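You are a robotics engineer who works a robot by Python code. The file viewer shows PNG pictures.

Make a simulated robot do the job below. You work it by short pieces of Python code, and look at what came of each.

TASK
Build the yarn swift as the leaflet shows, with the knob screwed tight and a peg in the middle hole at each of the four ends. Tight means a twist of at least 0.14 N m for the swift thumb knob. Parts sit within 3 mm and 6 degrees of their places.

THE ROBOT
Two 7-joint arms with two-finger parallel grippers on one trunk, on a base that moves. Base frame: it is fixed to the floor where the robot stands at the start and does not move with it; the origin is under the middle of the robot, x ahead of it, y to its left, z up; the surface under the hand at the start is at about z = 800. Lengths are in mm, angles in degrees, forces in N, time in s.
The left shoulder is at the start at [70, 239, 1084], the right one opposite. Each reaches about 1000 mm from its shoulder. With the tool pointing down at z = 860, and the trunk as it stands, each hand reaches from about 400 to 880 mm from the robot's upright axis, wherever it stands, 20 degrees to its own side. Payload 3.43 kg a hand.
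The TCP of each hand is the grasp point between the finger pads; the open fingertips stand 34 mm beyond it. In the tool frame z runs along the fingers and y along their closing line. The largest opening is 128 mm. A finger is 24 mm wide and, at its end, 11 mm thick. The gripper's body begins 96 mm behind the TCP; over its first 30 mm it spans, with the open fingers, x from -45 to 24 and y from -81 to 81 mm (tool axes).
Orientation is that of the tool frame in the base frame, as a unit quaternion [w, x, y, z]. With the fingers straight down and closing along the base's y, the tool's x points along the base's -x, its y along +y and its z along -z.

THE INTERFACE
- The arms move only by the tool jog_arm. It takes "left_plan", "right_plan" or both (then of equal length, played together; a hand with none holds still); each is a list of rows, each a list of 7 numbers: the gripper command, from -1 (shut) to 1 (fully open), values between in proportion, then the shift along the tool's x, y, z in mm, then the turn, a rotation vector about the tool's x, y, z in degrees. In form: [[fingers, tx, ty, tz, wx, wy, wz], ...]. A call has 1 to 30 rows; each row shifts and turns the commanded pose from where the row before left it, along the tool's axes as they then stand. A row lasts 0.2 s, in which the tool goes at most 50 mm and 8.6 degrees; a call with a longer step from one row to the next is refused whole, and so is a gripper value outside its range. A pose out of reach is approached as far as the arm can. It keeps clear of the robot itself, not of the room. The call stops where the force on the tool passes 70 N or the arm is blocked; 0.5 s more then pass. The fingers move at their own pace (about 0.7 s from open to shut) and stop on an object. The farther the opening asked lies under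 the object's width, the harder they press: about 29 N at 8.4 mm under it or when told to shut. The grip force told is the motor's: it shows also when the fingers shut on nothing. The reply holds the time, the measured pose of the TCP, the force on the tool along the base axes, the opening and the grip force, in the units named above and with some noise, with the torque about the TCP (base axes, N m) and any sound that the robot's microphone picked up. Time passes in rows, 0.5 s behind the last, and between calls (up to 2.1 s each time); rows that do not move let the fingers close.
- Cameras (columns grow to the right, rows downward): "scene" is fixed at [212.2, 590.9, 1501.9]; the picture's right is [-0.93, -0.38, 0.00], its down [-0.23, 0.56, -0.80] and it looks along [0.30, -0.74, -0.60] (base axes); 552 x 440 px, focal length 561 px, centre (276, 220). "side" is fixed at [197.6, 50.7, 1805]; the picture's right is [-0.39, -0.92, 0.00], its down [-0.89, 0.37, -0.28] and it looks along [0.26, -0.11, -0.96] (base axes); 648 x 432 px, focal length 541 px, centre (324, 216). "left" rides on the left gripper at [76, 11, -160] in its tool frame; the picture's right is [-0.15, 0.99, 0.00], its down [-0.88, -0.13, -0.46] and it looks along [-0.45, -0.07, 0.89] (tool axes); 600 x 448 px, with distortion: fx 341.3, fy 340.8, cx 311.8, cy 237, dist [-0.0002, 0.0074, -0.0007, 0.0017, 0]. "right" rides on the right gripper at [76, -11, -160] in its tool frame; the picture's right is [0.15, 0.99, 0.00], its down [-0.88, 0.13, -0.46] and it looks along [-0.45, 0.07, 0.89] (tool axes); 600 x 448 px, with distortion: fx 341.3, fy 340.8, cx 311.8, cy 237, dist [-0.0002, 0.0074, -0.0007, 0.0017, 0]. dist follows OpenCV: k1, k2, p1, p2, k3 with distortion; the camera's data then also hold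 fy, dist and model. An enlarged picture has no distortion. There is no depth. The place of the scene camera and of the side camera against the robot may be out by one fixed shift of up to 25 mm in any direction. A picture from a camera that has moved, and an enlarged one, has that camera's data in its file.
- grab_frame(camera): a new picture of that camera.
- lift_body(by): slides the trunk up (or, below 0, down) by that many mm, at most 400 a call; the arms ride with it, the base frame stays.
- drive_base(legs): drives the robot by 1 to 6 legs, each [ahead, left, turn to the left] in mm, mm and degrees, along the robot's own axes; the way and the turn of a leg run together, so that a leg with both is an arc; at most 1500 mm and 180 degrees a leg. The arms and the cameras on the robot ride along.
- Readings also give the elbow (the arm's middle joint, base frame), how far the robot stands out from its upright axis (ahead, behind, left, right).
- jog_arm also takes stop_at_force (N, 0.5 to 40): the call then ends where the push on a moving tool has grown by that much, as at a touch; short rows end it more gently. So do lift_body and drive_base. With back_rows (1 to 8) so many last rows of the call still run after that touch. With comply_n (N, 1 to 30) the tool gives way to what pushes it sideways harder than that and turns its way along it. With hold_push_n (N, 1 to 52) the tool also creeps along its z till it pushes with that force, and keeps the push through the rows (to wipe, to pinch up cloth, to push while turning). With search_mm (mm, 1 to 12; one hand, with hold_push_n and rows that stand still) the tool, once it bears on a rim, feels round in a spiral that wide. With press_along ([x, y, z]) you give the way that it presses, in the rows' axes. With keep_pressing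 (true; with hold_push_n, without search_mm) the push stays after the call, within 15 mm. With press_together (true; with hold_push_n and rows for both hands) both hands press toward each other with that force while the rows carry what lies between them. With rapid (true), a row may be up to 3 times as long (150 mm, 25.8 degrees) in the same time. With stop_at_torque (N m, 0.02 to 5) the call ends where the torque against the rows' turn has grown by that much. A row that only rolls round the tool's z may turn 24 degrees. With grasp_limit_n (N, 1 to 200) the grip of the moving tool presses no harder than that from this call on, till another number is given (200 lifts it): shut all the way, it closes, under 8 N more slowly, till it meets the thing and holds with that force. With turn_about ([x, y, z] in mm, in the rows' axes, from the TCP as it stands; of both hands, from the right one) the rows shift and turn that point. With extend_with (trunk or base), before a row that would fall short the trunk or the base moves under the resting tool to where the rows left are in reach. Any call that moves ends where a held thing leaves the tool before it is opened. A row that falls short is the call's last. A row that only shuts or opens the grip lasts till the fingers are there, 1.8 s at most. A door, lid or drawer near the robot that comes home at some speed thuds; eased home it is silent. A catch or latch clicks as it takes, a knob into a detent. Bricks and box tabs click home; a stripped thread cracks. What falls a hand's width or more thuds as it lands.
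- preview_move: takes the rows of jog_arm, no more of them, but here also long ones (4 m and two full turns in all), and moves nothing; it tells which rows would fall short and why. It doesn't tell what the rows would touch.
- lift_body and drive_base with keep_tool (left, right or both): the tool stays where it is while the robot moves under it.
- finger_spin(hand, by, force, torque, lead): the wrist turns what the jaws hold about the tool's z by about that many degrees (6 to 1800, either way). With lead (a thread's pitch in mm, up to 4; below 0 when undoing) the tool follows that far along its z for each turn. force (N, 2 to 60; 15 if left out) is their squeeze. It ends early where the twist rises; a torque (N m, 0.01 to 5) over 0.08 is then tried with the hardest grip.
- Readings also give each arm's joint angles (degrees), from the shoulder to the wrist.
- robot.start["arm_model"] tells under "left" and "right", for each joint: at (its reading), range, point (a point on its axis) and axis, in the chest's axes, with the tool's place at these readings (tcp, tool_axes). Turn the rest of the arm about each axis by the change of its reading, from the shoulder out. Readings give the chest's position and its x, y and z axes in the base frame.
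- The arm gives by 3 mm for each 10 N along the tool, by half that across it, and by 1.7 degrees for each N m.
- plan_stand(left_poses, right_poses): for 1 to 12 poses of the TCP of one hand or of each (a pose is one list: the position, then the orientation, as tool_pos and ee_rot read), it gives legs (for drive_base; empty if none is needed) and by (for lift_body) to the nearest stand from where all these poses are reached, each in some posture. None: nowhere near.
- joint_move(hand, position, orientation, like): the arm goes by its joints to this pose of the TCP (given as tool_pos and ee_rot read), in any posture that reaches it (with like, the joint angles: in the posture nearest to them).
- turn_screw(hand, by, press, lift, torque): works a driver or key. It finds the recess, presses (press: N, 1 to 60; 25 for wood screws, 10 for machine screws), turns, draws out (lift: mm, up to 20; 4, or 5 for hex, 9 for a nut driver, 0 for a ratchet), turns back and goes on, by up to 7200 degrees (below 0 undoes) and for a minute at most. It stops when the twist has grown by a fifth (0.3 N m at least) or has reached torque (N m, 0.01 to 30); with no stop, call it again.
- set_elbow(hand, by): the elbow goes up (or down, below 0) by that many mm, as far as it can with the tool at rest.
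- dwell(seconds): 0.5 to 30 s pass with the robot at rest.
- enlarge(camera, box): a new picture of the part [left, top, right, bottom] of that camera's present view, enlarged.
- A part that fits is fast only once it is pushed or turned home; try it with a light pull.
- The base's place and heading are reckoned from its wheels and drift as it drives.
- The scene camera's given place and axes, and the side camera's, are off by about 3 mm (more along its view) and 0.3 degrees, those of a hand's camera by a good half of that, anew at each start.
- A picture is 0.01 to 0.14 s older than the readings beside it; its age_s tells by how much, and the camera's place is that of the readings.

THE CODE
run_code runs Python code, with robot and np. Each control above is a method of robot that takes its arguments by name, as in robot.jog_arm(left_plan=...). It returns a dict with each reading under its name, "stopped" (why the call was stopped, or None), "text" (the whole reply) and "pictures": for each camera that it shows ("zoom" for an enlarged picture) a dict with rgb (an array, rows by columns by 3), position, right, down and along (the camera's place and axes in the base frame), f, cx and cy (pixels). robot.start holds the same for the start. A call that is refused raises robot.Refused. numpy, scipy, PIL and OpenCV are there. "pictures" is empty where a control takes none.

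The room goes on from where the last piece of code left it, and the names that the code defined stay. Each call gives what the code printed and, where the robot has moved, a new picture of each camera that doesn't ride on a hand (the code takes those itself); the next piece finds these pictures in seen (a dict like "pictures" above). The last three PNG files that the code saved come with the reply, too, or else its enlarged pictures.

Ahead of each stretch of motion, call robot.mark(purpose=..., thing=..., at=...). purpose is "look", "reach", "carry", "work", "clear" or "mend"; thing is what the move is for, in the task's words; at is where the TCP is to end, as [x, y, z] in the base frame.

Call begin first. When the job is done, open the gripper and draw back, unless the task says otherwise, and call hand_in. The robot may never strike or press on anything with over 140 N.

Request:
begin()

```text
The code runs in /workdir/runs/start0.
t: 0.0
left_tool_pos: [611.5, 255.2, 1059.9]
left_ee_rot: [-0.001, 0.0, 1.0, 0.0]
left_force: [-1.3, -0.2, 0.4]
left_ft_torque: [0.03, 0.03, 0.0]
left_opening: 128.2
left_grasp_force: 0.1
left_joint angles: [99.3, 39.7, -70.0, 92.8, -80.9, 115.2, -123.6]
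left_elbow: [413.5, 490.2, 1151.1]
right_tool_pos: [442.9, -275.6, 1132.1]
right_ee_rot: [-0.001, 0.0, 1.0, 0.001]
right_force: [-0.6, -0.2, -0.1]
right_ft_torque: [0.02, 0.01, 0.03]
right_opening: 128.1
right_grasp_force: 0.0
right_joint angles: [114.2, 51.5, -71.3, 115.8, -57.5, 115.1, -105.7]
right_elbow: [334.3, -555.2, 1211.1]
trunk travel left (down, up): [-564.0, 376.0]
robot x, y, heading: [2.0, -1.2, -0.1]
stands out: [668.0, 299.0, 573.0, 634.0]
chest position: [4.3, 0.5, 1083.2]
chest axes: [[1.0, 0.0, -0.004], [0.0, 1.0, 0.0002], [0.004, -0.0002, 1.0]]
at 0 s; pictures: scene, side
```

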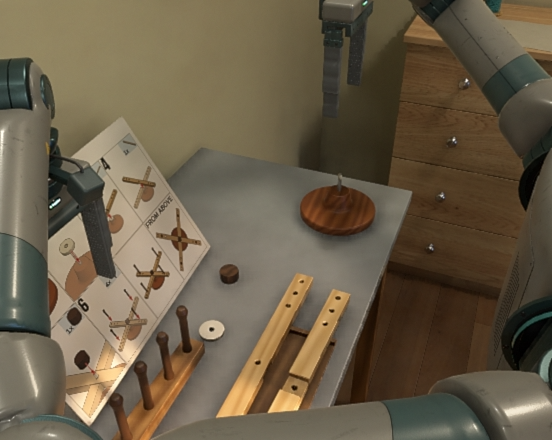

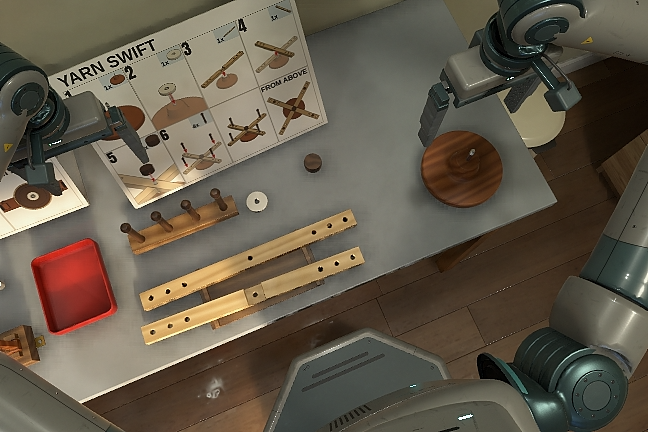

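```python
from PIL import Image
import cv2
def save(p,name):
    Image.fromarray(p['rgb']).save(name)
def zoom(cam,box,name):
    r=robot.enlarge(camera=cam,box=box)
    p=r['pictures']['zoom']; save(p,name); return p
z1=zoom('side',[40,0,200,110],'a.png')
z2=zoom('side',[180,0,340,110],'b.png')
z3=zoom('side',[90,95,260,215],'c.png')
print({k:(v if k!='rgb' else v.shape) for k,v in z1.items()})
print(robot.start.keys())
print(robot.start['arm_model'])
```

```text
{'position': array([ 197.6,   50.7, 1805. ]), 'right': array([-0.3869, -0.9221,  0.    ]), 'down': array([-0.8851,  0.3713, -0.2806]), 'along': array([ 0.2587, -0.1086, -0.9598]), 'f': 2123.9, 'cx': 1125.2, 'cy': 848.3, 'age_s': 0.114, 'rgb': (432, 648, 3)}
dict_keys(['stopped', 'text', 't', 'left_tool_pos', 'left_ee_rot', 'left_force', 'left_ft_torque', 'left_opening', 'left_grasp_force', 'left_joint angles', 'left_elbow', 'right_tool_pos', 'right_ee_rot', 'right_force', 'right_ft_torque', 'right_opening', 'right_grasp_force', 'right_joint angles', 'right_elbow', 'trunk travel left (down, up)', 'robot x, y, heading', 'stands out', 'chest position', 'chest axes', 'pictures', 'arm_model'])
{'left': {'at': [99.26, 39.67, -69.98, 92.81, -80.93, 115.23, -123.56], 'range': [[-66.0, 170.0], [-23.0, 147.0], [-147.0, 147.0], [2.0, 144.0], [-164.0, 164.0], [-115.0, 115.0], [-172.0, 172.0]], 'point': [[65.7, 163.5, 0.6], [65.7, 239.7, 0.6], [163.3, 321.7, 16.9], [408.4, 489.6, 69.1], [487.6, 428.1, 120.2], [601.4, 255.6, 218.6], [601.8, 255.6, 163.6]], 'axis': [[0.0, -1.0, 0.0002], [-0.1648, 0.0002, 0.9863], [-0.7592, -0.6384, -0.1267], [0.3704, -0.2636, -0.8907], [-0.4974, 0.7536, -0.4299], [0.8331, 0.5531, 0.0057], [-0.007, 0.0002, 1.0]], 'slides': [False, False, False, False, False, False, False], 'tcp': [603.1, 255.5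, -17.4], 'tool_axes': [[-1.0, -0.0004, -0.007], [-0.0004, 1.0, -0.0002], [0.007, -0.0002, -1.0]]}, 'right': {'at': [114.18, 51.49, -71.33, 115.8, -57.49, 115.13, -105.69], 'range': [[-66.0, 170.0], [-23.0, 147.0], [-147.0, 147.0], [2.0, 144.0], [-164.0, 164.0], [-115.0, 115.0], [-172.0, 172.0]], 'point': [[65.7, -163.1, 0.7], [65.7, -239.2, 0.7], [138.6, -339.8, 33.8], [326.3, -555.2, 130.5], [376.8, -475.9, 192.4], [432.1, -276.4, 290.0], [432.5, -276.4, 235.0]], 'axis': [[0.0, -1.0, 0.0002], [0.4132, -0.0002, -0.9106], [0.567, -0.7825, 0.2575], [-0.6196, -0.1991, 0.7593], [0.242, 0.8717, 0.4261], [-0.9627, 0.2706, -0.0067], [0.0069, -0.0003, -1.0]], 'slides': [False, False, False, False, False, False, False], 'tcp': [433.8, -276.4, 54.0], 'tool_axes': [[-1.0, 0.0001, -0.0069], [0.0001, 1.0, -0.0003], [0.0069, -0.0003, -1.0]]}}
at 0 s; pictures: a.png, b.png, c.png
```

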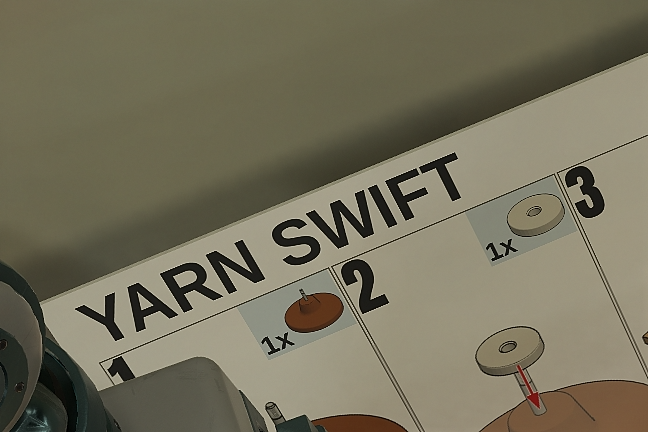

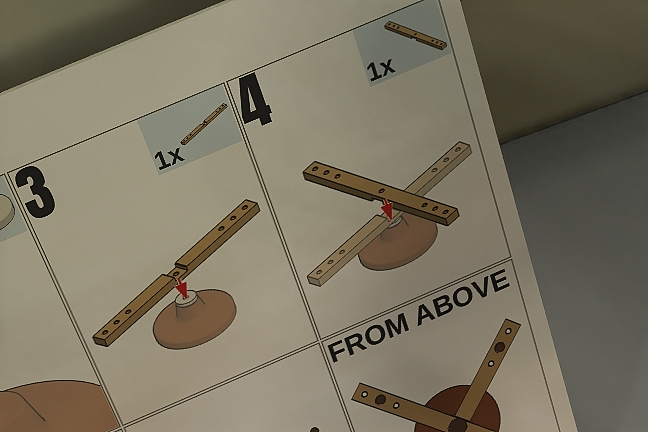

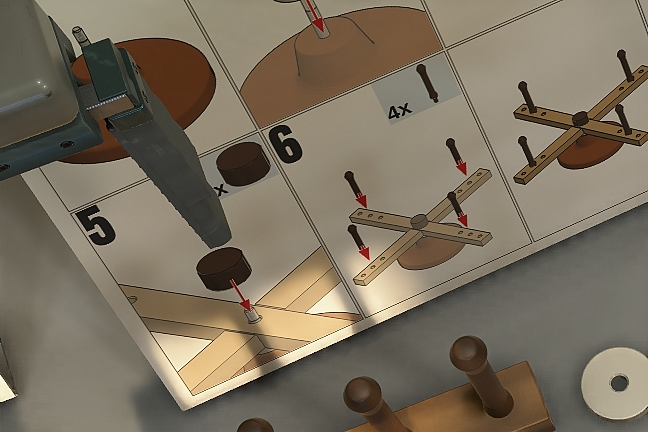

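```python
z1=zoom('side',[215,60,335,160],'a.png')
z2=zoom('side',[400,115,530,215],'b.png')
z3=zoom('side',[120,180,380,355],'c.png')
```

```text
at 0 s; pictures: a.png, b.png, c.png
```

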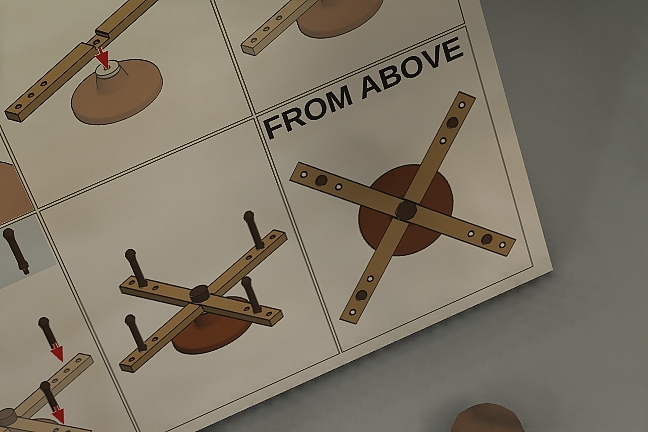

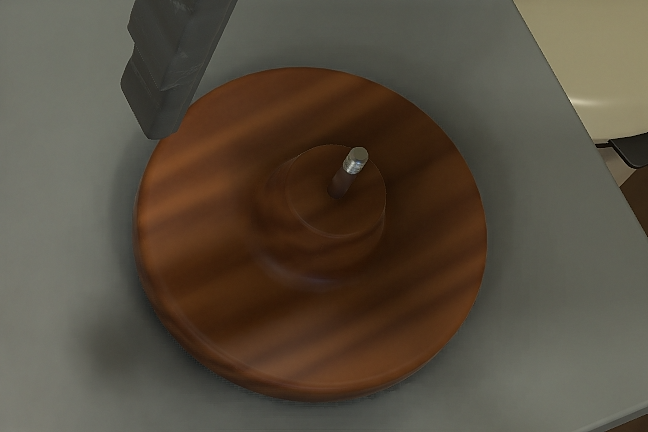

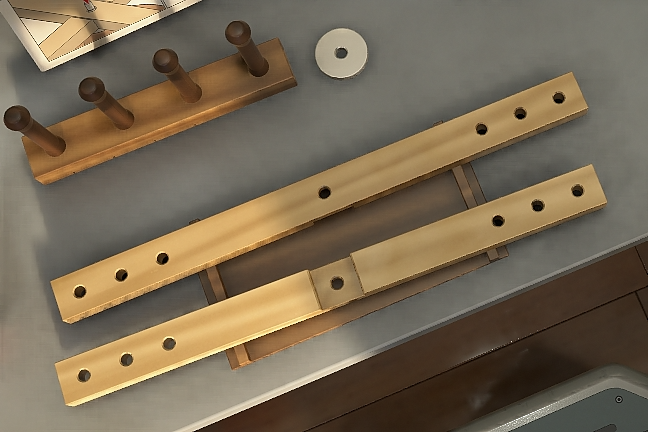

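```python
z1=zoom('scene',[290,160,390,245],'a.png')
z2=zoom('scene',[170,250,290,350],'b.png')
z3=zoom('scene',[200,265,380,425],'c.png')
```

```text
at 0 s; pictures: a.png, b.png, c.png
```

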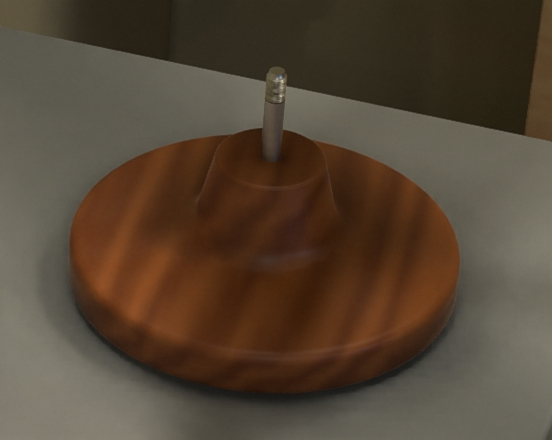

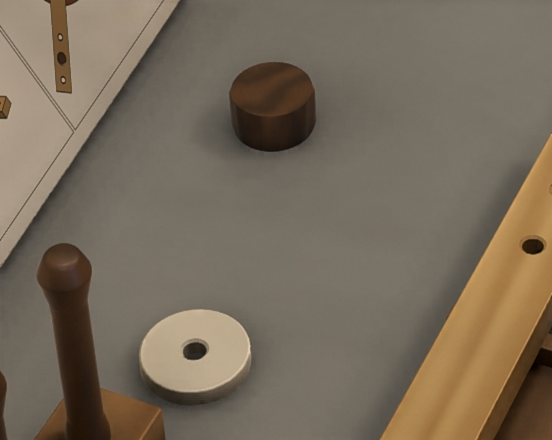

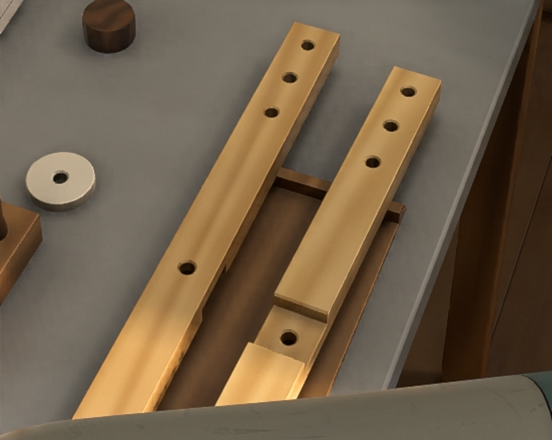

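```python
def grab(cam,name=None):
    p=robot.grab_frame(camera=cam)['pictures'][cam]
    if name: save(p,name)
    return p
L0=grab('left','a.png'); R0=grab('right','b.png')
z3=zoom('side',[0,140,130,250],'c.png')
for p in (L0,R0): print({k:(v if k!='rgb' else v.shape) for k,v in p.items()})
```

```text
{'position': array([ 536.2,  265.3, 1220.9]), 'right': array([0.1463, 0.9893, 0.0012]), 'down': array([ 0.8811, -0.1309,  0.4545]), 'along': array([ 0.4497, -0.0654, -0.8908]), 'f': 341.3, 'cx': 311.8, 'cy': 237.0, 'fy': 340.8, 'dist': array([-0.0002,  0.0074, -0.0007,  0.0017,  0.    ]), 'model': 'radial', 'age_s': 0.113, 'rgb': (448, 600, 3)}
{'position': array([ 367.4, -289.2, 1291.6]), 'right': array([-1.453e-01,  9.894e-01,  5.000e-04]), 'down': array([0.8807, 0.1291, 0.4556]), 'along': array([ 0.4507,  0.0667, -0.8902]), 'f': 341.3, 'cx': 311.8, 'cy': 237.0, 'fy': 340.8, 'dist': array([-0.0002,  0.0074, -0.0007,  0.0017,  0.    ]), 'model': 'radial', 'age_s': 0.094, 'rgb': (448, 600, 3)}
at 0 s; pictures: a.png, b.png, c.png
```

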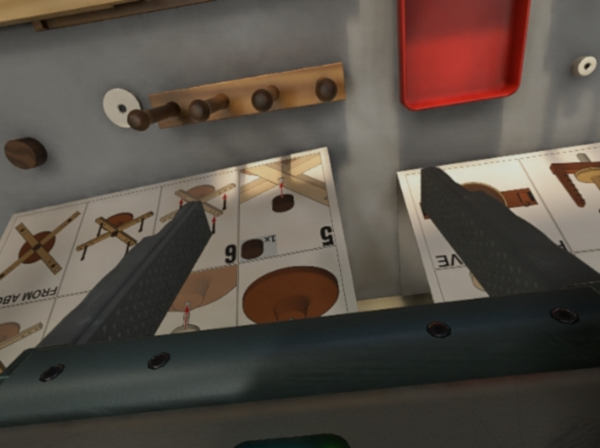

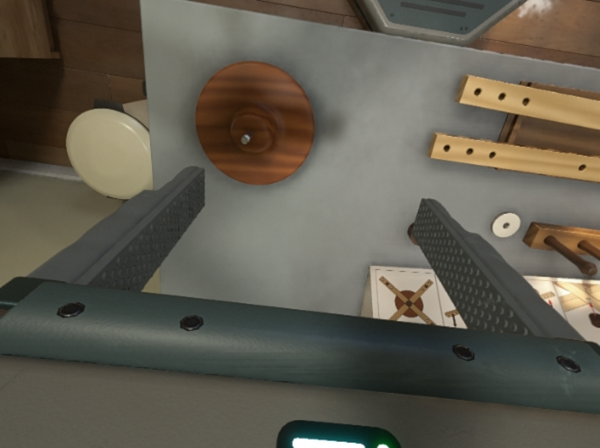

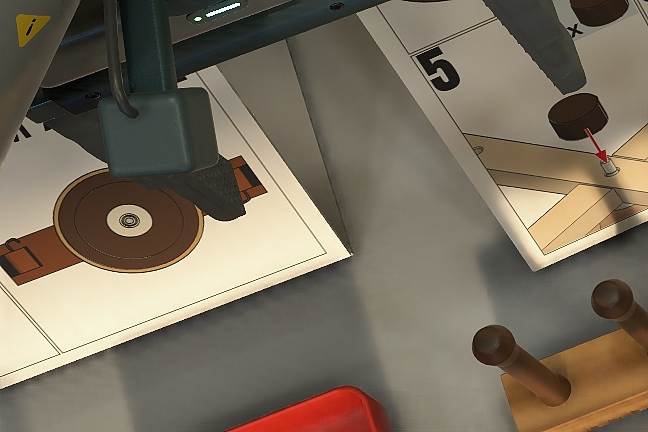

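```python
Rb=zoom('right',[185,50,335,190],'a.png')
Rs=zoom('right',[420,60,600,195],'b.png')
Rw=zoom('right',[470,190,600,290],'c.png')
for p in (Rb,Rs,Rw): print({k:(v if k!='rgb' else v.shape) for k,v in p.items()})
```

```text
{'position': array([ 367.4, -289.2, 1291.6]), 'right': array([-1.453e-01,  9.894e-01,  5.000e-04]), 'down': array([0.8807, 0.1291, 0.4556]), 'along': array([ 0.4507,  0.0667, -0.8902]), 'f': 1089.6, 'cx': 465.6, 'cy': 597.0, 'age_s': 0.094, 'rgb': (447, 600, 3)}
{'position': array([ 367.4, -289.2, 1291.6]), 'right': array([-1.453e-01,  9.894e-01,  5.000e-04]), 'down': array([0.8807, 0.1291, 0.4556]), 'along': array([ 0.4507,  0.0667, -0.8902]), 'f': 1129.3, 'cx': -351.4, 'cy': 584.5, 'age_s': 0.094, 'rgb': (447, 600, 3)}
{'position': array([ 367.4, -289.2, 1291.6]), 'right': array([-1.453e-01,  9.894e-01,  5.000e-04]), 'down': array([0.8807, 0.1291, 0.4556]), 'along': array([ 0.4507,  0.0667, -0.8902]), 'f': 1526.2, 'cx': -692.3, 'cy': 209.7, 'age_s': 0.094, 'rgb': (447, 600, 3)}
at 0 s; pictures: a.png, b.png, c.png
```

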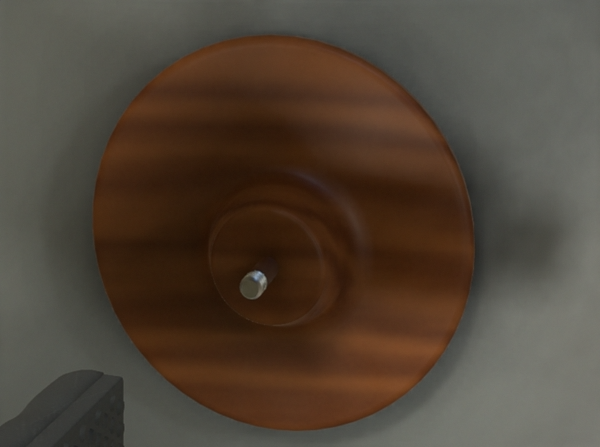

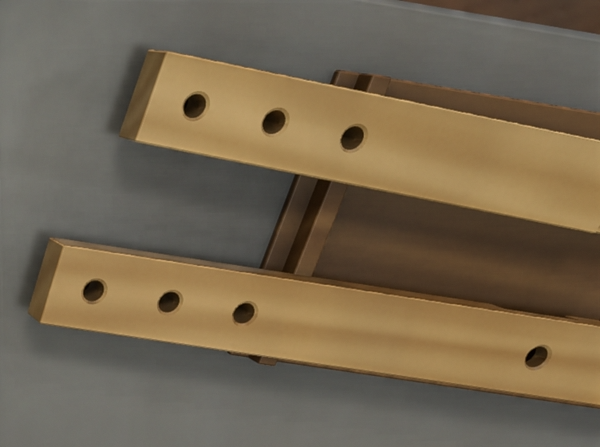

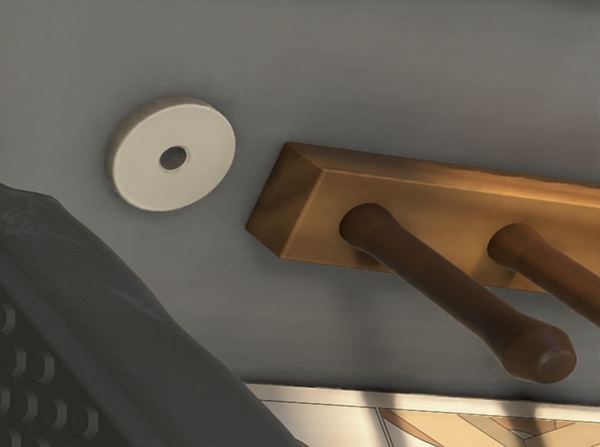

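```python
Lw=zoom('left',[90,60,230,165],'a.png')
Lk=zoom('left',[0,115,100,190],'b.png')
Lp=zoom('left',[220,40,360,145],'c.png')
for p in (Lw,Lk,Lp): print({k:(v if k!='rgb' else v.shape) for k,v in p.items()})
```

```text
{'position': array([ 536.2,  265.3, 1220.9]), 'right': array([0.1463, 0.9893, 0.0012]), 'down': array([ 0.8811, -0.1309,  0.4545]), 'along': array([ 0.4497, -0.0654, -0.8908]), 'f': 1451.0, 'cx': 946.3, 'cy': 752.9, 'age_s': 0.113, 'rgb': (447, 600, 3)}
{'position': array([ 536.2,  265.3, 1220.9]), 'right': array([0.1463, 0.9893, 0.0012]), 'down': array([ 0.8811, -0.1309,  0.4545]), 'along': array([ 0.4497, -0.0654, -0.8908]), 'f': 2024.6, 'cx': 1853.2, 'cy': 724.0, 'age_s': 0.113, 'rgb': (447, 600, 3)}
{'position': array([ 536.2,  265.3, 1220.9]), 'right': array([0.1463, 0.9893, 0.0012]), 'down': array([ 0.8811, -0.1309,  0.4545]), 'along': array([ 0.4497, -0.0654, -0.8908]), 'f': 1452.2, 'cx': 393.2, 'cy': 838.3, 'age_s': 0.113, 'rgb': (447, 600, 3)}
at 0 s; pictures: a.png, b.png, c.png
```

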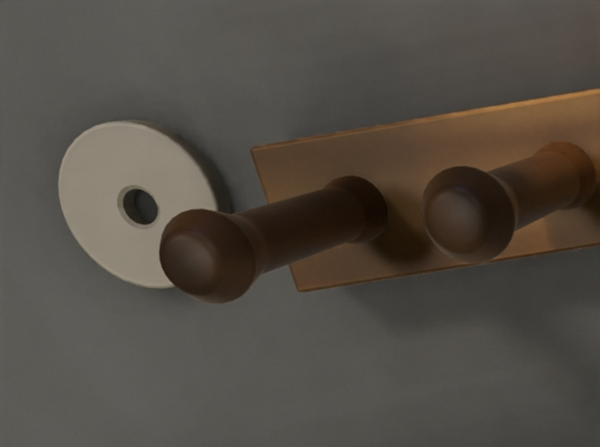

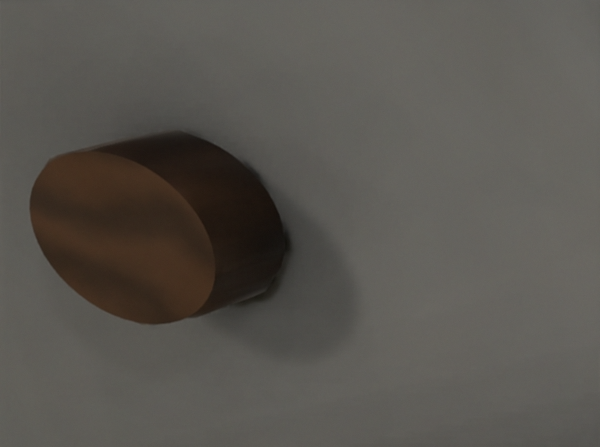

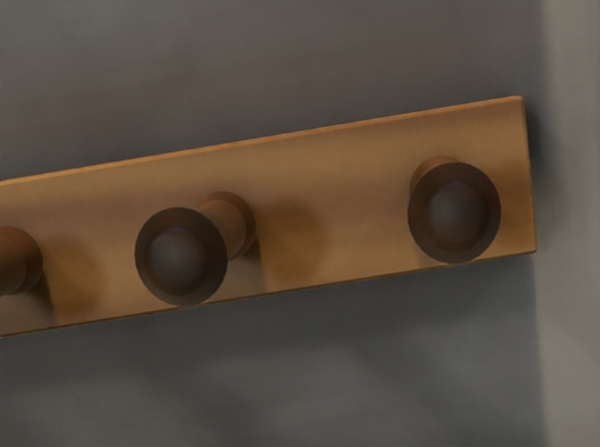

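```python
def ray(p,u,v):
    if 'dist' in p and p.get('dist') is not None:
        K=np.array([[p['f'],0,p['cx']],[0,p['fy'],p['cy']],[0,0,1]])
        x,y=cv2.undistortPoints(np.array([[[u,v]]],float),K,np.array(p['dist'],float))[0,0]
    else:
        x=(u-p['cx'])/p['f']; y=(v-p['cy'])/p['f']
    d=np.array(p['along'])+x*np.array(p['right'])+y*np.array(p['down'])
    return np.array(p['position'],float), d/np.linalg.norm(d)
def atz(p,u,v,z):
    o,d=ray(p,u,v); return o+d*(z-o[2])/d[2]
def tri(*obs):
    A=np.zeros((3,3));b=np.zeros(3);rs=[ray(*o) for o in obs]
    for o,d in rs:
        M=np.eye(3)-np.outer(d,d);A+=M;b+=M@o
    X=np.linalg.solve(A,b)
    return X,[round(float(np.linalg.norm(np.cross(X-o,d))),2) for o,d in rs]
def proj(p,X):
    q=np.array(X,float)-p['position']
    z=q@p['along']
    return np.stack([p['cx']+p['f']*(q@p['right'])/z, p['cy']+p.get('fy',p['f'])*(q@p['down'])/z],-1)
np.set_printoptions(precision=2,suppress=True,linewidth=150)
Sb=zoom('side',[400,115,530,215],'x.png')
Cb=zoom('scene',[290,160,390,245],'x.png')
Cw=zoom('scene',[170,250,290,350],'x.png')
Cs=zoom('scene',[200,265,380,425],'x.png')
Ss=zoom('side',[120,180,380,355],'x.png')
Sw=zoom('side',[200,140,335,230],'a.png')
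Ss1=zoom('side',[235,200,375,310],'b.png')
Cp=zoom('scene',[95,295,235,440],'c.png')
print(tri((Lw,138.5,206),(Rw,174.5,158.5)))
print(tri((Lw,190,258),(Rw,555,363)))
print(tri((Lw,252,148),(Rw,323,169)),tri((Lw,299,291),(Rw,281,259)))
```

```text
(array([549.5 ,  44.87, 807.05]), [0.82, 0.82])
(array([556.62, 108.28, 913.86]), [1.02, 1.02])
(array([540.22,  86.61, 821.61]), [0.58, 0.58]) (array([575.36,  86.81, 822.64]), [0.83, 0.83])
at 0 s; pictures: a.png, b.png, c.png
```

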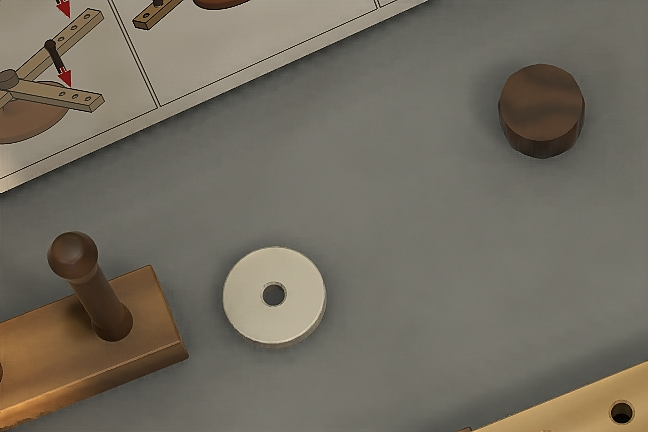

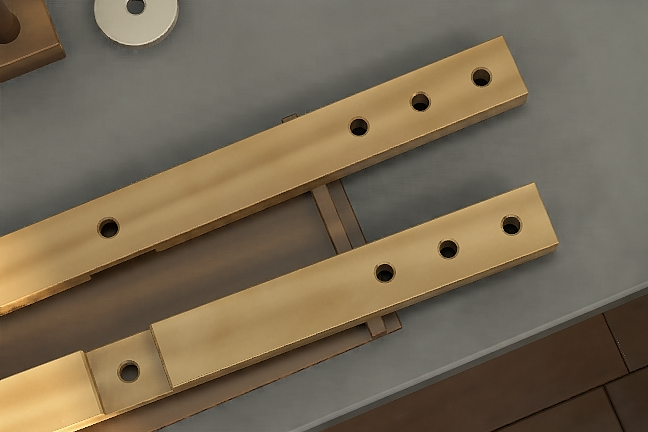

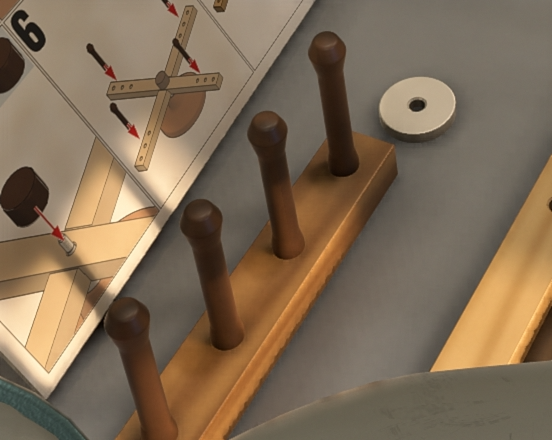

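```python
from scipy.optimize import least_squares
from scipy.spatial.transform import Rotation as Rot
OBS={
'washer':[('L',Lw,138.5,206),('R',Rw,174.5,158.5),('S',Sw,274,294),('C',Cw,195,349.5)],
'pin':[('R',Rb,251,286.5),('S',Sb,358,154),('C',Cb,276,71)],
'A3':[('R',Rs,195.5,105.5),('S',Ss1,511.5,225),('C',Cs,408.5,91.5)],
'A2':[('R',Rs,275,121.5),('S',Ss1,448.5,249),('C',Cs,391,126)],
'A1':[('R',Rs,353.5,137.5),('S',Ss1,384.5,273),('C',Cs,373,162)],
'B3':[('R',Rs,94.5,290.5),('S',Ss1,481.5,77),('C',Cs,307.5,45)],
'B2':[('R',Rs,170,301.5),('S',Ss1,420.5,101.5),('C',Cs,290,77.5)],
'B1':[('R',Rs,244.5,312.5),('S',Ss1,359,126.5),('C',Cs,272,112)],
'B0':[('R',Rs,537.5,356.5),('S',Ss1,108.5,228),('C',Cs,187.5,268)],
'A0':[('S',Ss1,128.5,371),('C',Cs,289,338)],
'knob':[('L',Lk,123,237),('S',Sw,541.5,104),('C',Cw,272.5,89)],
'rk1':[('L',Lw,252,148),('R',Rw,323,169),('S',Sw,183,342),('C',Cp,394,146)],
'rk2':[('L',Lw,299,291),('R',Rw,281,259),('S',Sw,151,265)],
}
def adj(p,dx,dr):
    q=dict(p); R=Rot.from_rotvec(np.radians(dr)).as_matrix()
    q['position']=np.array(p['position'])+dx
    for k in('right','down','along'): q[k]=R@np.array(p[k])
    return q
names=list(OBS)
X0=np.array([tri(*[o[1:] for o in OBS[n]])[0] for n in names])
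cams='LRSC'
def unpack(x):
    sh=x[:3]; c={k:(x[3+6*i:6+6*i]+(sh if k in 'SC' else 0),x[6+6*i:9+6*i]) for i,k in enumerate(cams)}
    return sh,c,x[27:].reshape(-1,3)
def res(x):
    sh,c,X=unpack(x); r=list(sh/15)
    for i,k in enumerate(cams):
        s=(1.2,0.15) if k in 'LR' else (2.5,0.25)
        r+=list(x[3+6*i:6+6*i]/s[0])+list(x[6+6*i:9+6*i]/s[1])
    for n,P in zip(names,X):
        for k,p,u,v in OBS[n]:
            r+=list((proj(adj(p,*c[k]),P)-[u,v])/0.8)
    return np.array(r)
s=least_squares(res,np.r_[np.zeros(27),X0.ravel()])
sh,CAM,X=unpack(s.x)
print(s.cost,sh,CAM)
PT=dict(zip(names,X))
for n in names: print(n,PT[n],[tuple((proj(adj(p,*CAM[k]),PT[n])-[u,v]).round(1)) for k,p,u,v in OBS[n]])
```

```text
9.53878871656702 [-3.88  1.67 10.28] {'L': (array([-0.42, -0.5 , -1.13]), array([ 0.11,  0.07, -0.06])), 'R': (array([0.44, 0.49, 1.07]), array([ 0.07,  0.03, -0.  ])), 'S': (array([-3.13,  0.34, 11.33]), array([-0.02, -0.25,  0.1 ])), 'C': (array([-4.74,  3.04,  9.52]), array([ 0.01, -0.23, -0.14]))}
washer [549.14  46.3  808.14] [(np.float64(0.2), np.float64(0.1)), (np.float64(0.1), np.float64(0.4)), (np.float64(0.6), np.float64(0.7)), (np.float64(-0.1), np.float64(-0.2))]
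pin [ 455.13 -351.43  902.18] [(np.float64(-0.1), np.float64(0.3)), (np.float64(0.1), np.float64(0.4)), (np.float64(-0.0), np.float64(-0.1))]
A3 [370.42 -78.89 831.21] [(np.float64(0.0), np.float64(-0.2)), (np.float64(-0.0), np.float64(-0.3)), (np.float64(-0.1), np.float64(0.1))]
A2 [371.4  -46.9  831.12] [(np.float64(0.1), np.float64(-0.2)), (np.float64(-0.1), np.float64(-0.5)), (np.float64(0.1), np.float64(0.2))]
A1 [372.45 -14.87 831.13] [(np.float64(0.3), np.float64(-0.2)), (np.float64(0.4), np.float64(-0.6)), (np.float64(-0.1), np.float64(0.5))]
B3 [442.6  -94.48 831.73] [(np.float64(-0.0), np.float64(-0.0)), (np.float64(-0.1), np.float64(-0.0)), (np.float64(0.0), np.float64(-0.0))]
B2 [442.53 -62.6  831.72] [(np.float64(-0.0), np.float64(0.2)), (np.float64(0.1), np.float64(0.2)), (np.float64(0.1), np.float64(0.0))]
B1 [442.43 -30.68 831.44] [(np.float64(0.1), np.float64(0.2)), (np.float64(0.3), np.float64(0.3)), (np.float64(-0.2), np.float64(0.0))]
B0 [442.34  97.35 831.36] [(np.float64(0.2), np.float64(0.5)), (np.float64(0.5), np.float64(-0.0)), (np.float64(0.1), np.float64(0.4))]
A0 [376.91 113.18 822.92] [(np.float64(0.1), np.float64(0.1)), (np.float64(-0.2), np.float64(-0.1))]
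knob [579.84 -84.54 820.41] [(np.float64(0.2), np.float64(-0.2)), (np.float64(0.2), np.float64(-0.2)), (np.float64(-0.2), np.float64(-0.4))]
rk1 [539.76  87.74 822.76] [(np.float64(-0.4), np.float64(0.3)), (np.float64(-0.3), np.float64(-0.6)), (np.float64(-1.4), np.float64(-0.1)), (np.float64(0.5), np.float64(-0.1))]
rk2 [574.8   87.99 823.88] [(np.float64(-0.0), np.float64(-0.2)), (np.float64(-0.1), np.float64(-0.1)), (np.float64(-0.3), np.float64(-0.3))]
at 0 s; pictures: none, as the robot has not moved
```

```python
def A(p,k): return adj(p,*CAM[k])
S1=A(Ss1,'S');SS=A(Ss,'S');RS=A(Rs,'R');CS=A(Cs,'C');CB=A(Cb,'C');SB=A(Sb,'S');RB=A(Rb,'R');CW=A(Cw,'C');SW=A(Sw,'S');CP=A(Cp,'C');LW=A(Lw,'L');LP=A(Lp,'L');RW=A(Rw,'R');LK=A(Lk,'L')
print('A corners',atz(RS,166,52,831.2),atz(RS,134,141,831.2),'B',atz(RS,62,245,831.6),atz(RS,40,322,831.6))
print('A far holes',[atz(SS,u,v,831.2) for u,v in[(169,344),(126,359.5),(84,375.5)]])
print('B far holes',[atz(SS,u,v,831.4) for u,v in[(163,258.5),(121.5,275),(80,291.5)]])
print('notch',atz(S1,150,324,831.2),atz(S1,172,388,831.2),atz(S1,82,351,831.2),atz(S1,103,414,831.2))
def circ(c,r,n=72):
    t=np.linspace(0,2*np.pi,n);return np.array(c)+np.stack([r*np.cos(t),r*np.sin(t),0*t],1)
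def over(p,curves,name,k=2):
    im=cv2.resize(p['rgb'],None,fx=k,fy=k,interpolation=cv2.INTER_CUBIC)
    for c in curves:
        q=(proj(p,c)+0.5)*k-0.5
        for a in np.atleast_2d(q): cv2.circle(im,(int(round(a[0])),int(round(a[1]))),1,(0,255,255),-1)
    Image.fromarray(im).save(name)
px,py=PT['pin'][:2]
def zalong(p,xy,u,v):
    o,d=ray(p,u,v); t=((np.array(xy)-o[:2])@d[:2])/(d[:2]@d[:2]); return (o+t*d)
print('pin foot',zalong(CB,(px,py),272,158),zalong(SB,(px,py),337,191),'thread end',zalong(CB,(px,py),274.5,98))
print('washer r',atz(SW,223,296,808)-PT['washer'],atz(SW,326,294,808)-PT['washer'],'hole',atz(SW,263,294,808)-atz(SW,285,294,808))
print('knob r',atz(SW,499,104,820.4)-PT['knob'],atz(SW,584,104,820.4)-PT['knob'])
over(CB,[circ([px,py,862],24),circ([px,py,800],75),circ([px,py,818],75),circ([px,py,902],4,12)],'a.png')
w=PT['washer'];k=PT['knob']
over(CW,[circ(w,20),circ(w-[0,0,8],20),circ(k,17),circ(k-[0,0,20],17)],'b.png')
for o in [((LW,190,258),(RW,555,363),(SW,72,249),(CP,326,41)),((LW,459,213),(SS,164,59),(CP,266,121)),((LP,176,259),(SS,90,88),(CP,200,209)),((LP,456,214),(SS,16,117),(CP,125,308))]:
    print(tri(*o))
```

```text
A corners [354.6 -96.3 831.2] [385.92 -97.58 831.2 ] B [ 427.24 -112.98  831.6 ] [ 458.22 -112.38  831.6 ]
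A far holes [array([380.71, 241.26, 831.2 ]), array([382.19, 273.63, 831.2 ]), array([383.05, 305.24, 831.2 ])]
B far holes [array([441.91, 225.37, 831.4 ]), array([442.08, 257.58, 831.4 ]), array([442.25, 289.57, 831.4 ])]
notch [392.1   95.64 831.2 ] [360.28  96.81 831.2 ] [392.48 129.31 831.2 ] [361.37 130.46 831.2 ]
pin foot [ 454.14 -351.69  861.08] [ 454.18 -352.04  863.43] thread end [ 454.94 -351.48  889.52]
washer r [ 7.63 19.58 -0.14] [ -7.8  -19.54  -0.14] hole [3.47 8.29 0.  ]
knob r [ 6.7  16.23 -0.01] [ -6.83 -16.12  -0.01]
(array([556.54, 109.53, 914.94]), [0.22, 0.55, 0.42, 0.53])
(array([556.26, 164.95, 915.18]), [0.25, 0.47, 0.5])
(array([556.41, 219.53, 915.44]), [0.64, 0.93, 0.45])
(array([556.52, 274.26, 915.29]), [0.79, 1.25, 0.75])
at 0 s; pictures: a.png, b.png
```

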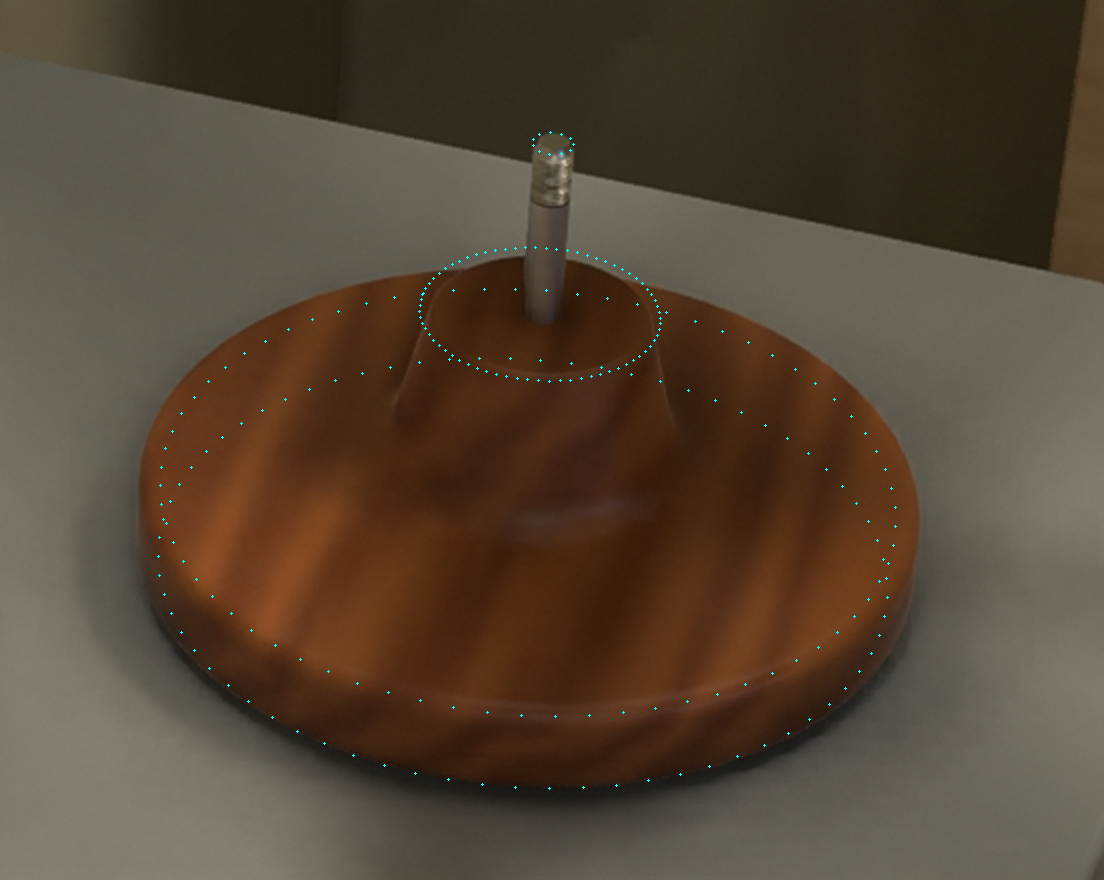

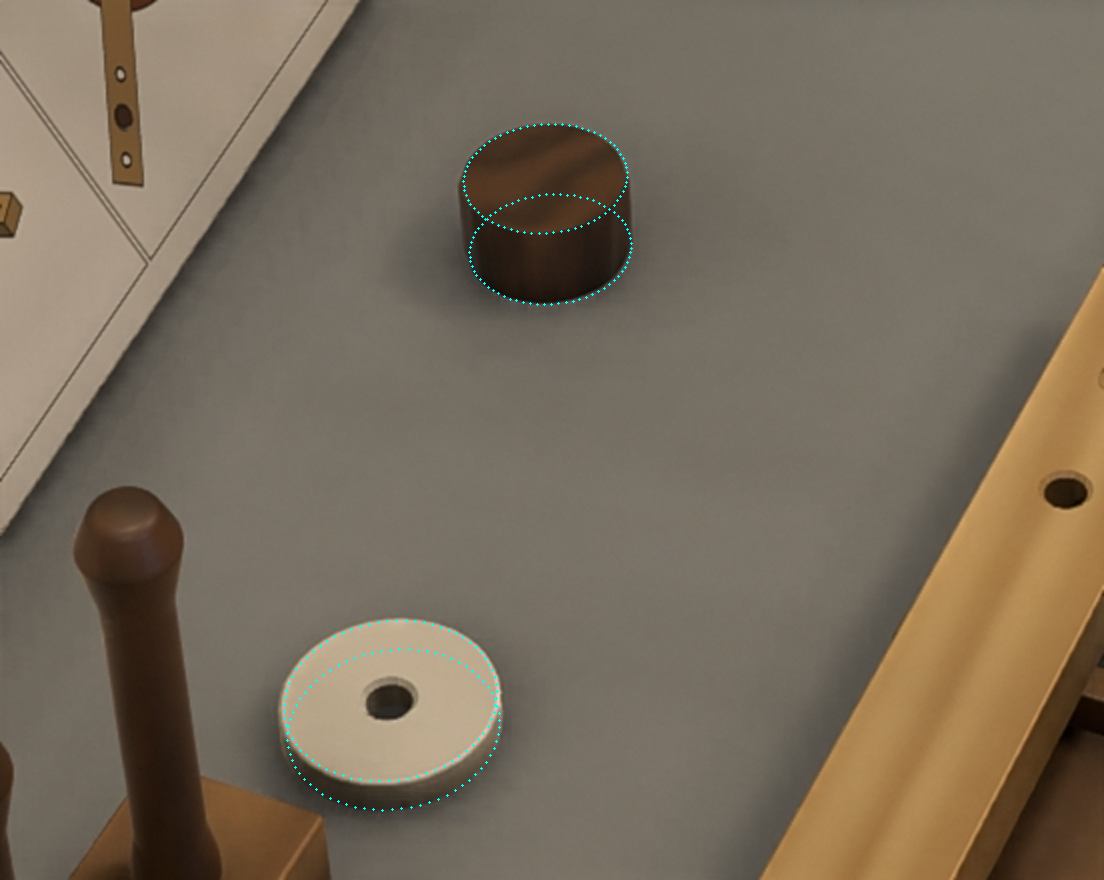

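```python
from scipy.interpolate import CubicSpline, PchipInterpolator
R0m=np.diag([-1.,1,-1])
def Ryaw(y): return Rot.from_euler('z',y,degrees=True).as_matrix()@R0m
def q2R(q): return Rot.from_quat([q[1],q[2],q[3],q[0]]).as_matrix()
def R2q(R):
    q=Rot.from_matrix(R).as_quat(); return [q[3],q[0],q[1],q[2]]
ST=dict(robot.start)
def upd(r):
    for k,v in r.items():
        if k!='pictures': ST[k]=v
    return r
def pose(h): return np.array(ST[h+'_tool_pos'],float),q2R(ST[h+'_ee_rot'])
def ypr(R): return Rot.from_matrix(R@R0m.T).as_euler('zyx',degrees=True)
def g_of(mm): return float(np.clip(mm/64-1,-1,1))
GR={'left':1.0,'right':1.0}
def blend(pts,rad):
    pts=[np.array(p,float) for p in pts]; out=[pts[0]]
    for i in range(1,len(pts)-1):
        a,b,c=pts[i-1:i+2]; la=np.linalg.norm(b-a); lc=np.linalg.norm(c-b)
        r=rad[i-1] if hasattr(rad,'__len__') else rad
        ra=min(r,la*(0.5 if i>1 else 0.999)); rc=min(r*1.6,lc*(0.5 if i<len(pts)-2 else 0.999)) if i<len(pts)-2 else min(r,lc*0.999)
        p0=b+(a-b)/la*ra; p2=b+(c-b)/lc*rc
        for t in np.linspace(0,1,20): out.append((1-t)**2*p0+2*t*(1-t)*b+t*t*p2)
    out.append(pts[-1]); out=np.array(out)
    s=np.r_[0,np.cumsum(np.linalg.norm(np.diff(out,axis=0),axis=1))]
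    return out,s
def sstep(x): x=np.clip(x,0,1); return x*x*(3-2*x)
def trap(t,a=0.25):
    t=np.clip(t,0,1); v=1/(1-a)
    return np.where(t<a,v*t*t/(2*a),np.where(t>1-a,1-v*(1-t)**2/(2*a),v*(t-a/2)))
def plan(h,pts,R1=None,g=None,rad=50,v=44,w=8.0,rot=(0,1),gspan=(0,0.7),start=None,nmin=2,n=None):
    p0,Ra=start if start is not None else pose(h)
    if R1 is None: R1=Ra
    P,s=blend([p0]+list(pts),rad); rv=Rot.from_matrix(Ra.T@R1).as_rotvec()
    g0=GR[h]; g1=g0 if g is None else g
    for N in ([n] if n else range(nmin,90)):
        t=np.arange(N+1)/N; u=trap(t)
        Q=np.stack([np.interp(u*s[-1],s,P[:,i]) for i in range(3)],1)
        f=trap((t-rot[0])/(rot[1]-rot[0]),0.2)
        if np.linalg.norm(np.diff(Q,axis=0),axis=1).max()<=v and np.degrees(np.linalg.norm(rv))*np.diff(f).max()<=w: break
    Rs_=[Ra@Rot.from_rotvec(rv*x).as_matrix() for x in f]
    gg=g0+(g1-g0)*np.clip((t-gspan[0])/(gspan[1]-gspan[0]),0,1)
    rows=[[float(gg[i+1])]+[float(x) for x in Rs_[i].T@(Q[i+1]-Q[i])]+[float(x) for x in np.degrees(rv*(f[i+1]-f[i]))] for i in range(N)]
    return rows,Q
def show(h):
    p,R=pose(h)
    print(h,'t',ST['t'],'pos',p,'ypr',ypr(R),'F',ST[h+'_force'],'T',ST[h+'_ft_torque'],'open',ST[h+'_opening'],'grip',ST[h+'_grasp_force'],'stopped',ST['stopped'])
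def jog(h,rows,**kw):
    r=upd(robot.jog_arm(**{h+'_plan':rows},**kw)); GR[h]=rows[-1][0]; show(h); return r
rows,Q=plan('right',[[549,46,985],[549,46,890]],Ryaw(-90),g_of(62),rad=80)
print(len(rows));print(Q)
r=robot.preview_move(right_plan=rows);print(r['text'])
Cf=zoom('scene',[290,0,410,125],'a.png')
Rf1=zoom('right',[140,140,240,215],'b.png')
Rf2=zoom('right',[385,175,485,250],'c.png')
```

```text
15
[[ 442.9  -275.6  1132.1 ]
 [ 444.42 -270.99 1129.99]
 [ 448.99 -257.14 1123.66]
 [ 456.6  -234.07 1113.1 ]
 [ 467.17 -202.05 1098.46]
 [ 478.58 -167.44 1082.63]
 [ 490.   -132.83 1066.8 ]
 [ 501.42  -98.21 1050.96]
 [ 512.84  -63.6  1035.13]
 [ 524.26  -28.99 1019.3 ]
 [ 535.13    3.97 1000.18]
 [ 543.58   29.56  971.29]
 [ 547.91   42.7   937.43]
 [ 548.95   45.86  911.19]
 [ 549.     46.    895.3 ]
 [ 549.     46.    890.  ]]
every row is in reach
at 0 s; pictures: scene, side, a.png, b.png, c.png
```

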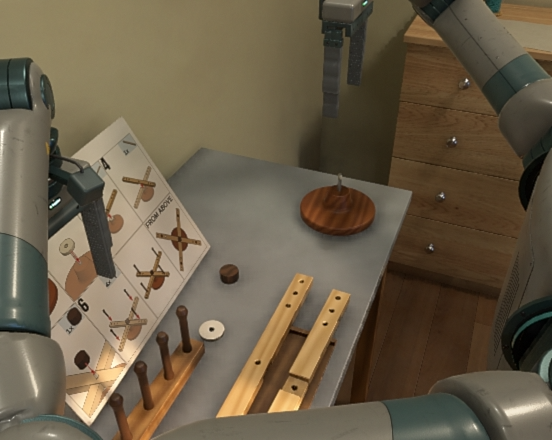

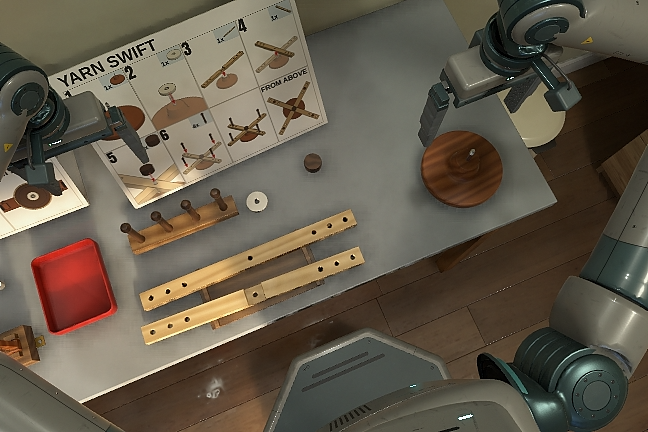

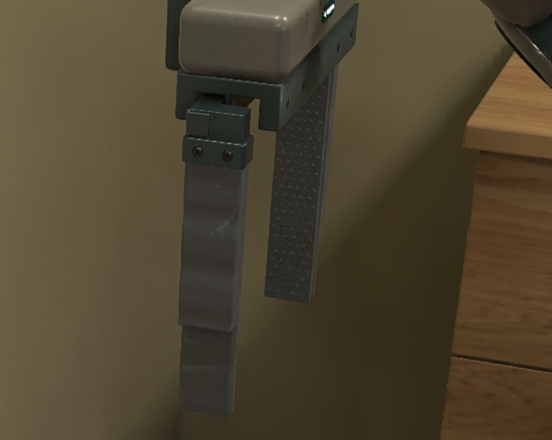

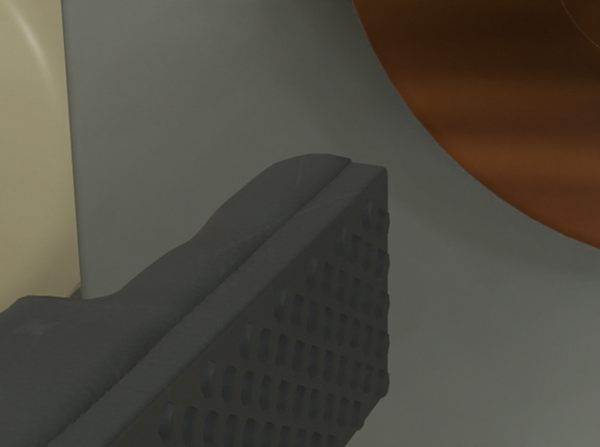

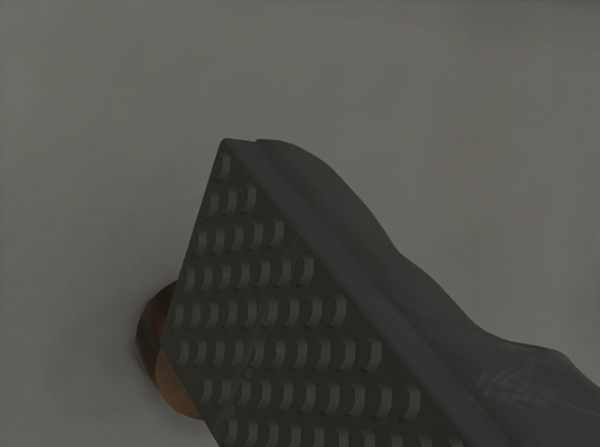

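```python
def totool(p,h='right',ps=None):
    P,R=ps if ps is not None else pose(h); q=dict(p)
    q['position']=R.T@(np.array(p['position'])-P)
    for k in('right','down','along'): q[k]=R.T@np.array(p[k])
    return q
PS0=pose('right')
t1=totool(Rf1);t2=totool(Rf2)
print(t1['position'],t1['right'].round(4).tolist(),t1['along'].round(4).tolist())
print(atz(t1,387,166,34),atz(t1,387,396,34),atz(t2,222,138,34),atz(t2,160,348,34))
robot.mark(purpose='reach',thing='washer',at=[549,46,835.5])
r=jog('right',rows)
print(r['text'])
W1=grab('right','a.png'); PW1=pose('right')
print(totool(W1)['position'])
```

```text
[  75.82  -13.28 -159.38] [0.1453, 0.9894, 0.0018] [-0.4525, 0.0649, 0.8894]
[ 12.8 -67.   34. ] [-11.45 -66.93  34.  ] [13.07 62.37 34.  ] [-10.87  62.75  34.  ]
right t 4.5 pos [548.7  44.4 891.5] ypr [-90.    -0.16  -0.  ] F [0.1, -0.1, 0.1] T [0.01, 0.01, 0.03] open 61.7 grip 0.0 stopped None
t: 4.5
left_tool_pos: [611.1, 256.2, 1059.8]
left_ee_rot: [-0.001, 0.0, 1.0, 0.0]
left_force: [-0.5, -0.6, -0.1]
left_ft_torque: [0.01, -0.01, 0.01]
left_opening: 128.2
left_grasp_force: 0.1
left_joint angles: [99.3, 39.7, -70.0, 92.9, -80.9, 115.3, -123.5]
left_elbow: [415.0, 491.3, 1150.1]
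right_tool_pos: [548.7, 44.4, 891.5]
right_ee_rot: [0.001, 0.707, 0.707, 0.001]
right_force: [0.1, -0.1, 0.1]
right_ft_torque: [0.01, 0.01, 0.03]
right_opening: 61.7
right_grasp_force: 0.0
right_joint angles: [109.1, 9.2, -107.3, 98.5, -73.2, 74.0, -6.0]
right_elbow: [478.1, -276.5, 1212.6]
right joints allow a turn about the tool's z of: [210.0, -160.0]
trunk travel left (down, up): [-564.0, 376.0]
robot x, y, heading: [2.0, -1.2, -0.1]
stands out: [668.0, 299.0, 575.0, 341.0]
chest position: [6.9, 1.9, 1084.0]
chest axes: [[1.0, 0.0, -0.0046], [0.0, 1.0, -0.0011], [0.0046, 0.0011, 1.0]]
[  75.9   -11.45 -158.93]
at 4 s; pictures: scene, side, a.png
```

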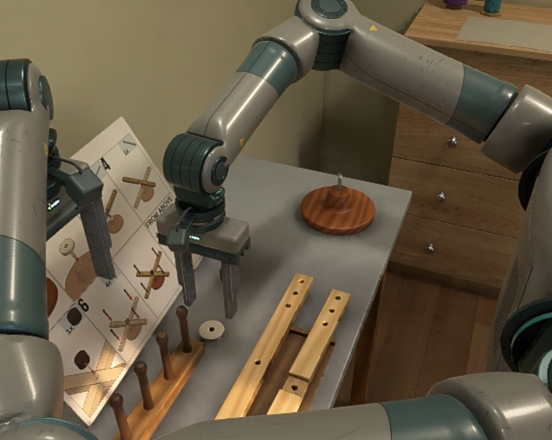

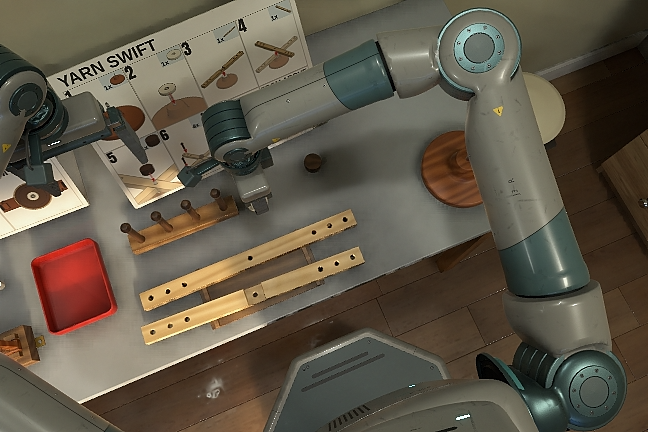

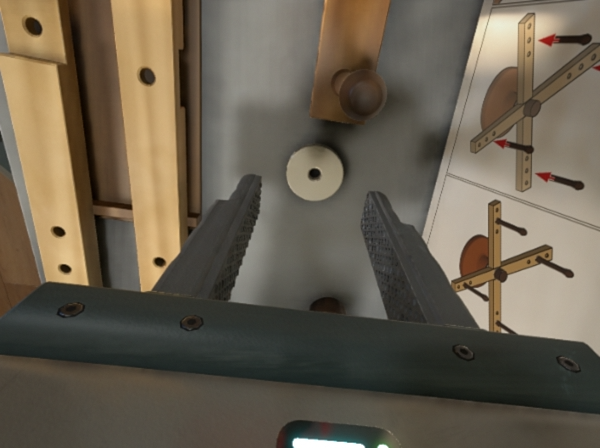

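```python
for i in range(4):
    r=robot.grab_frame(camera='right'); print(r['pictures']['right']['position'],r['pictures']['right']['along'].tolist(),r.get('right_tool_pos'))
print(r['text'])
Wz=zoom('right',[235,125,395,245],'a.png')
Wz2=zoom('right',[0,0,200,150],'b.png')
Wz3=zoom('right',[25,190,185,310],'c.png')
```

```text
[ 536.8  120.3 1050.4] [0.0711, -0.4529, -0.8887] None
[ 536.8  120.3 1050.4] [0.0711, -0.4529, -0.8887] None
[ 536.8  120.3 1050.4] [0.0711, -0.4529, -0.8887] None
[ 536.8  120.3 1050.4] [0.0711, -0.4529, -0.8887] None
taken
at 4 s; pictures: a.png, b.png, c.png
```

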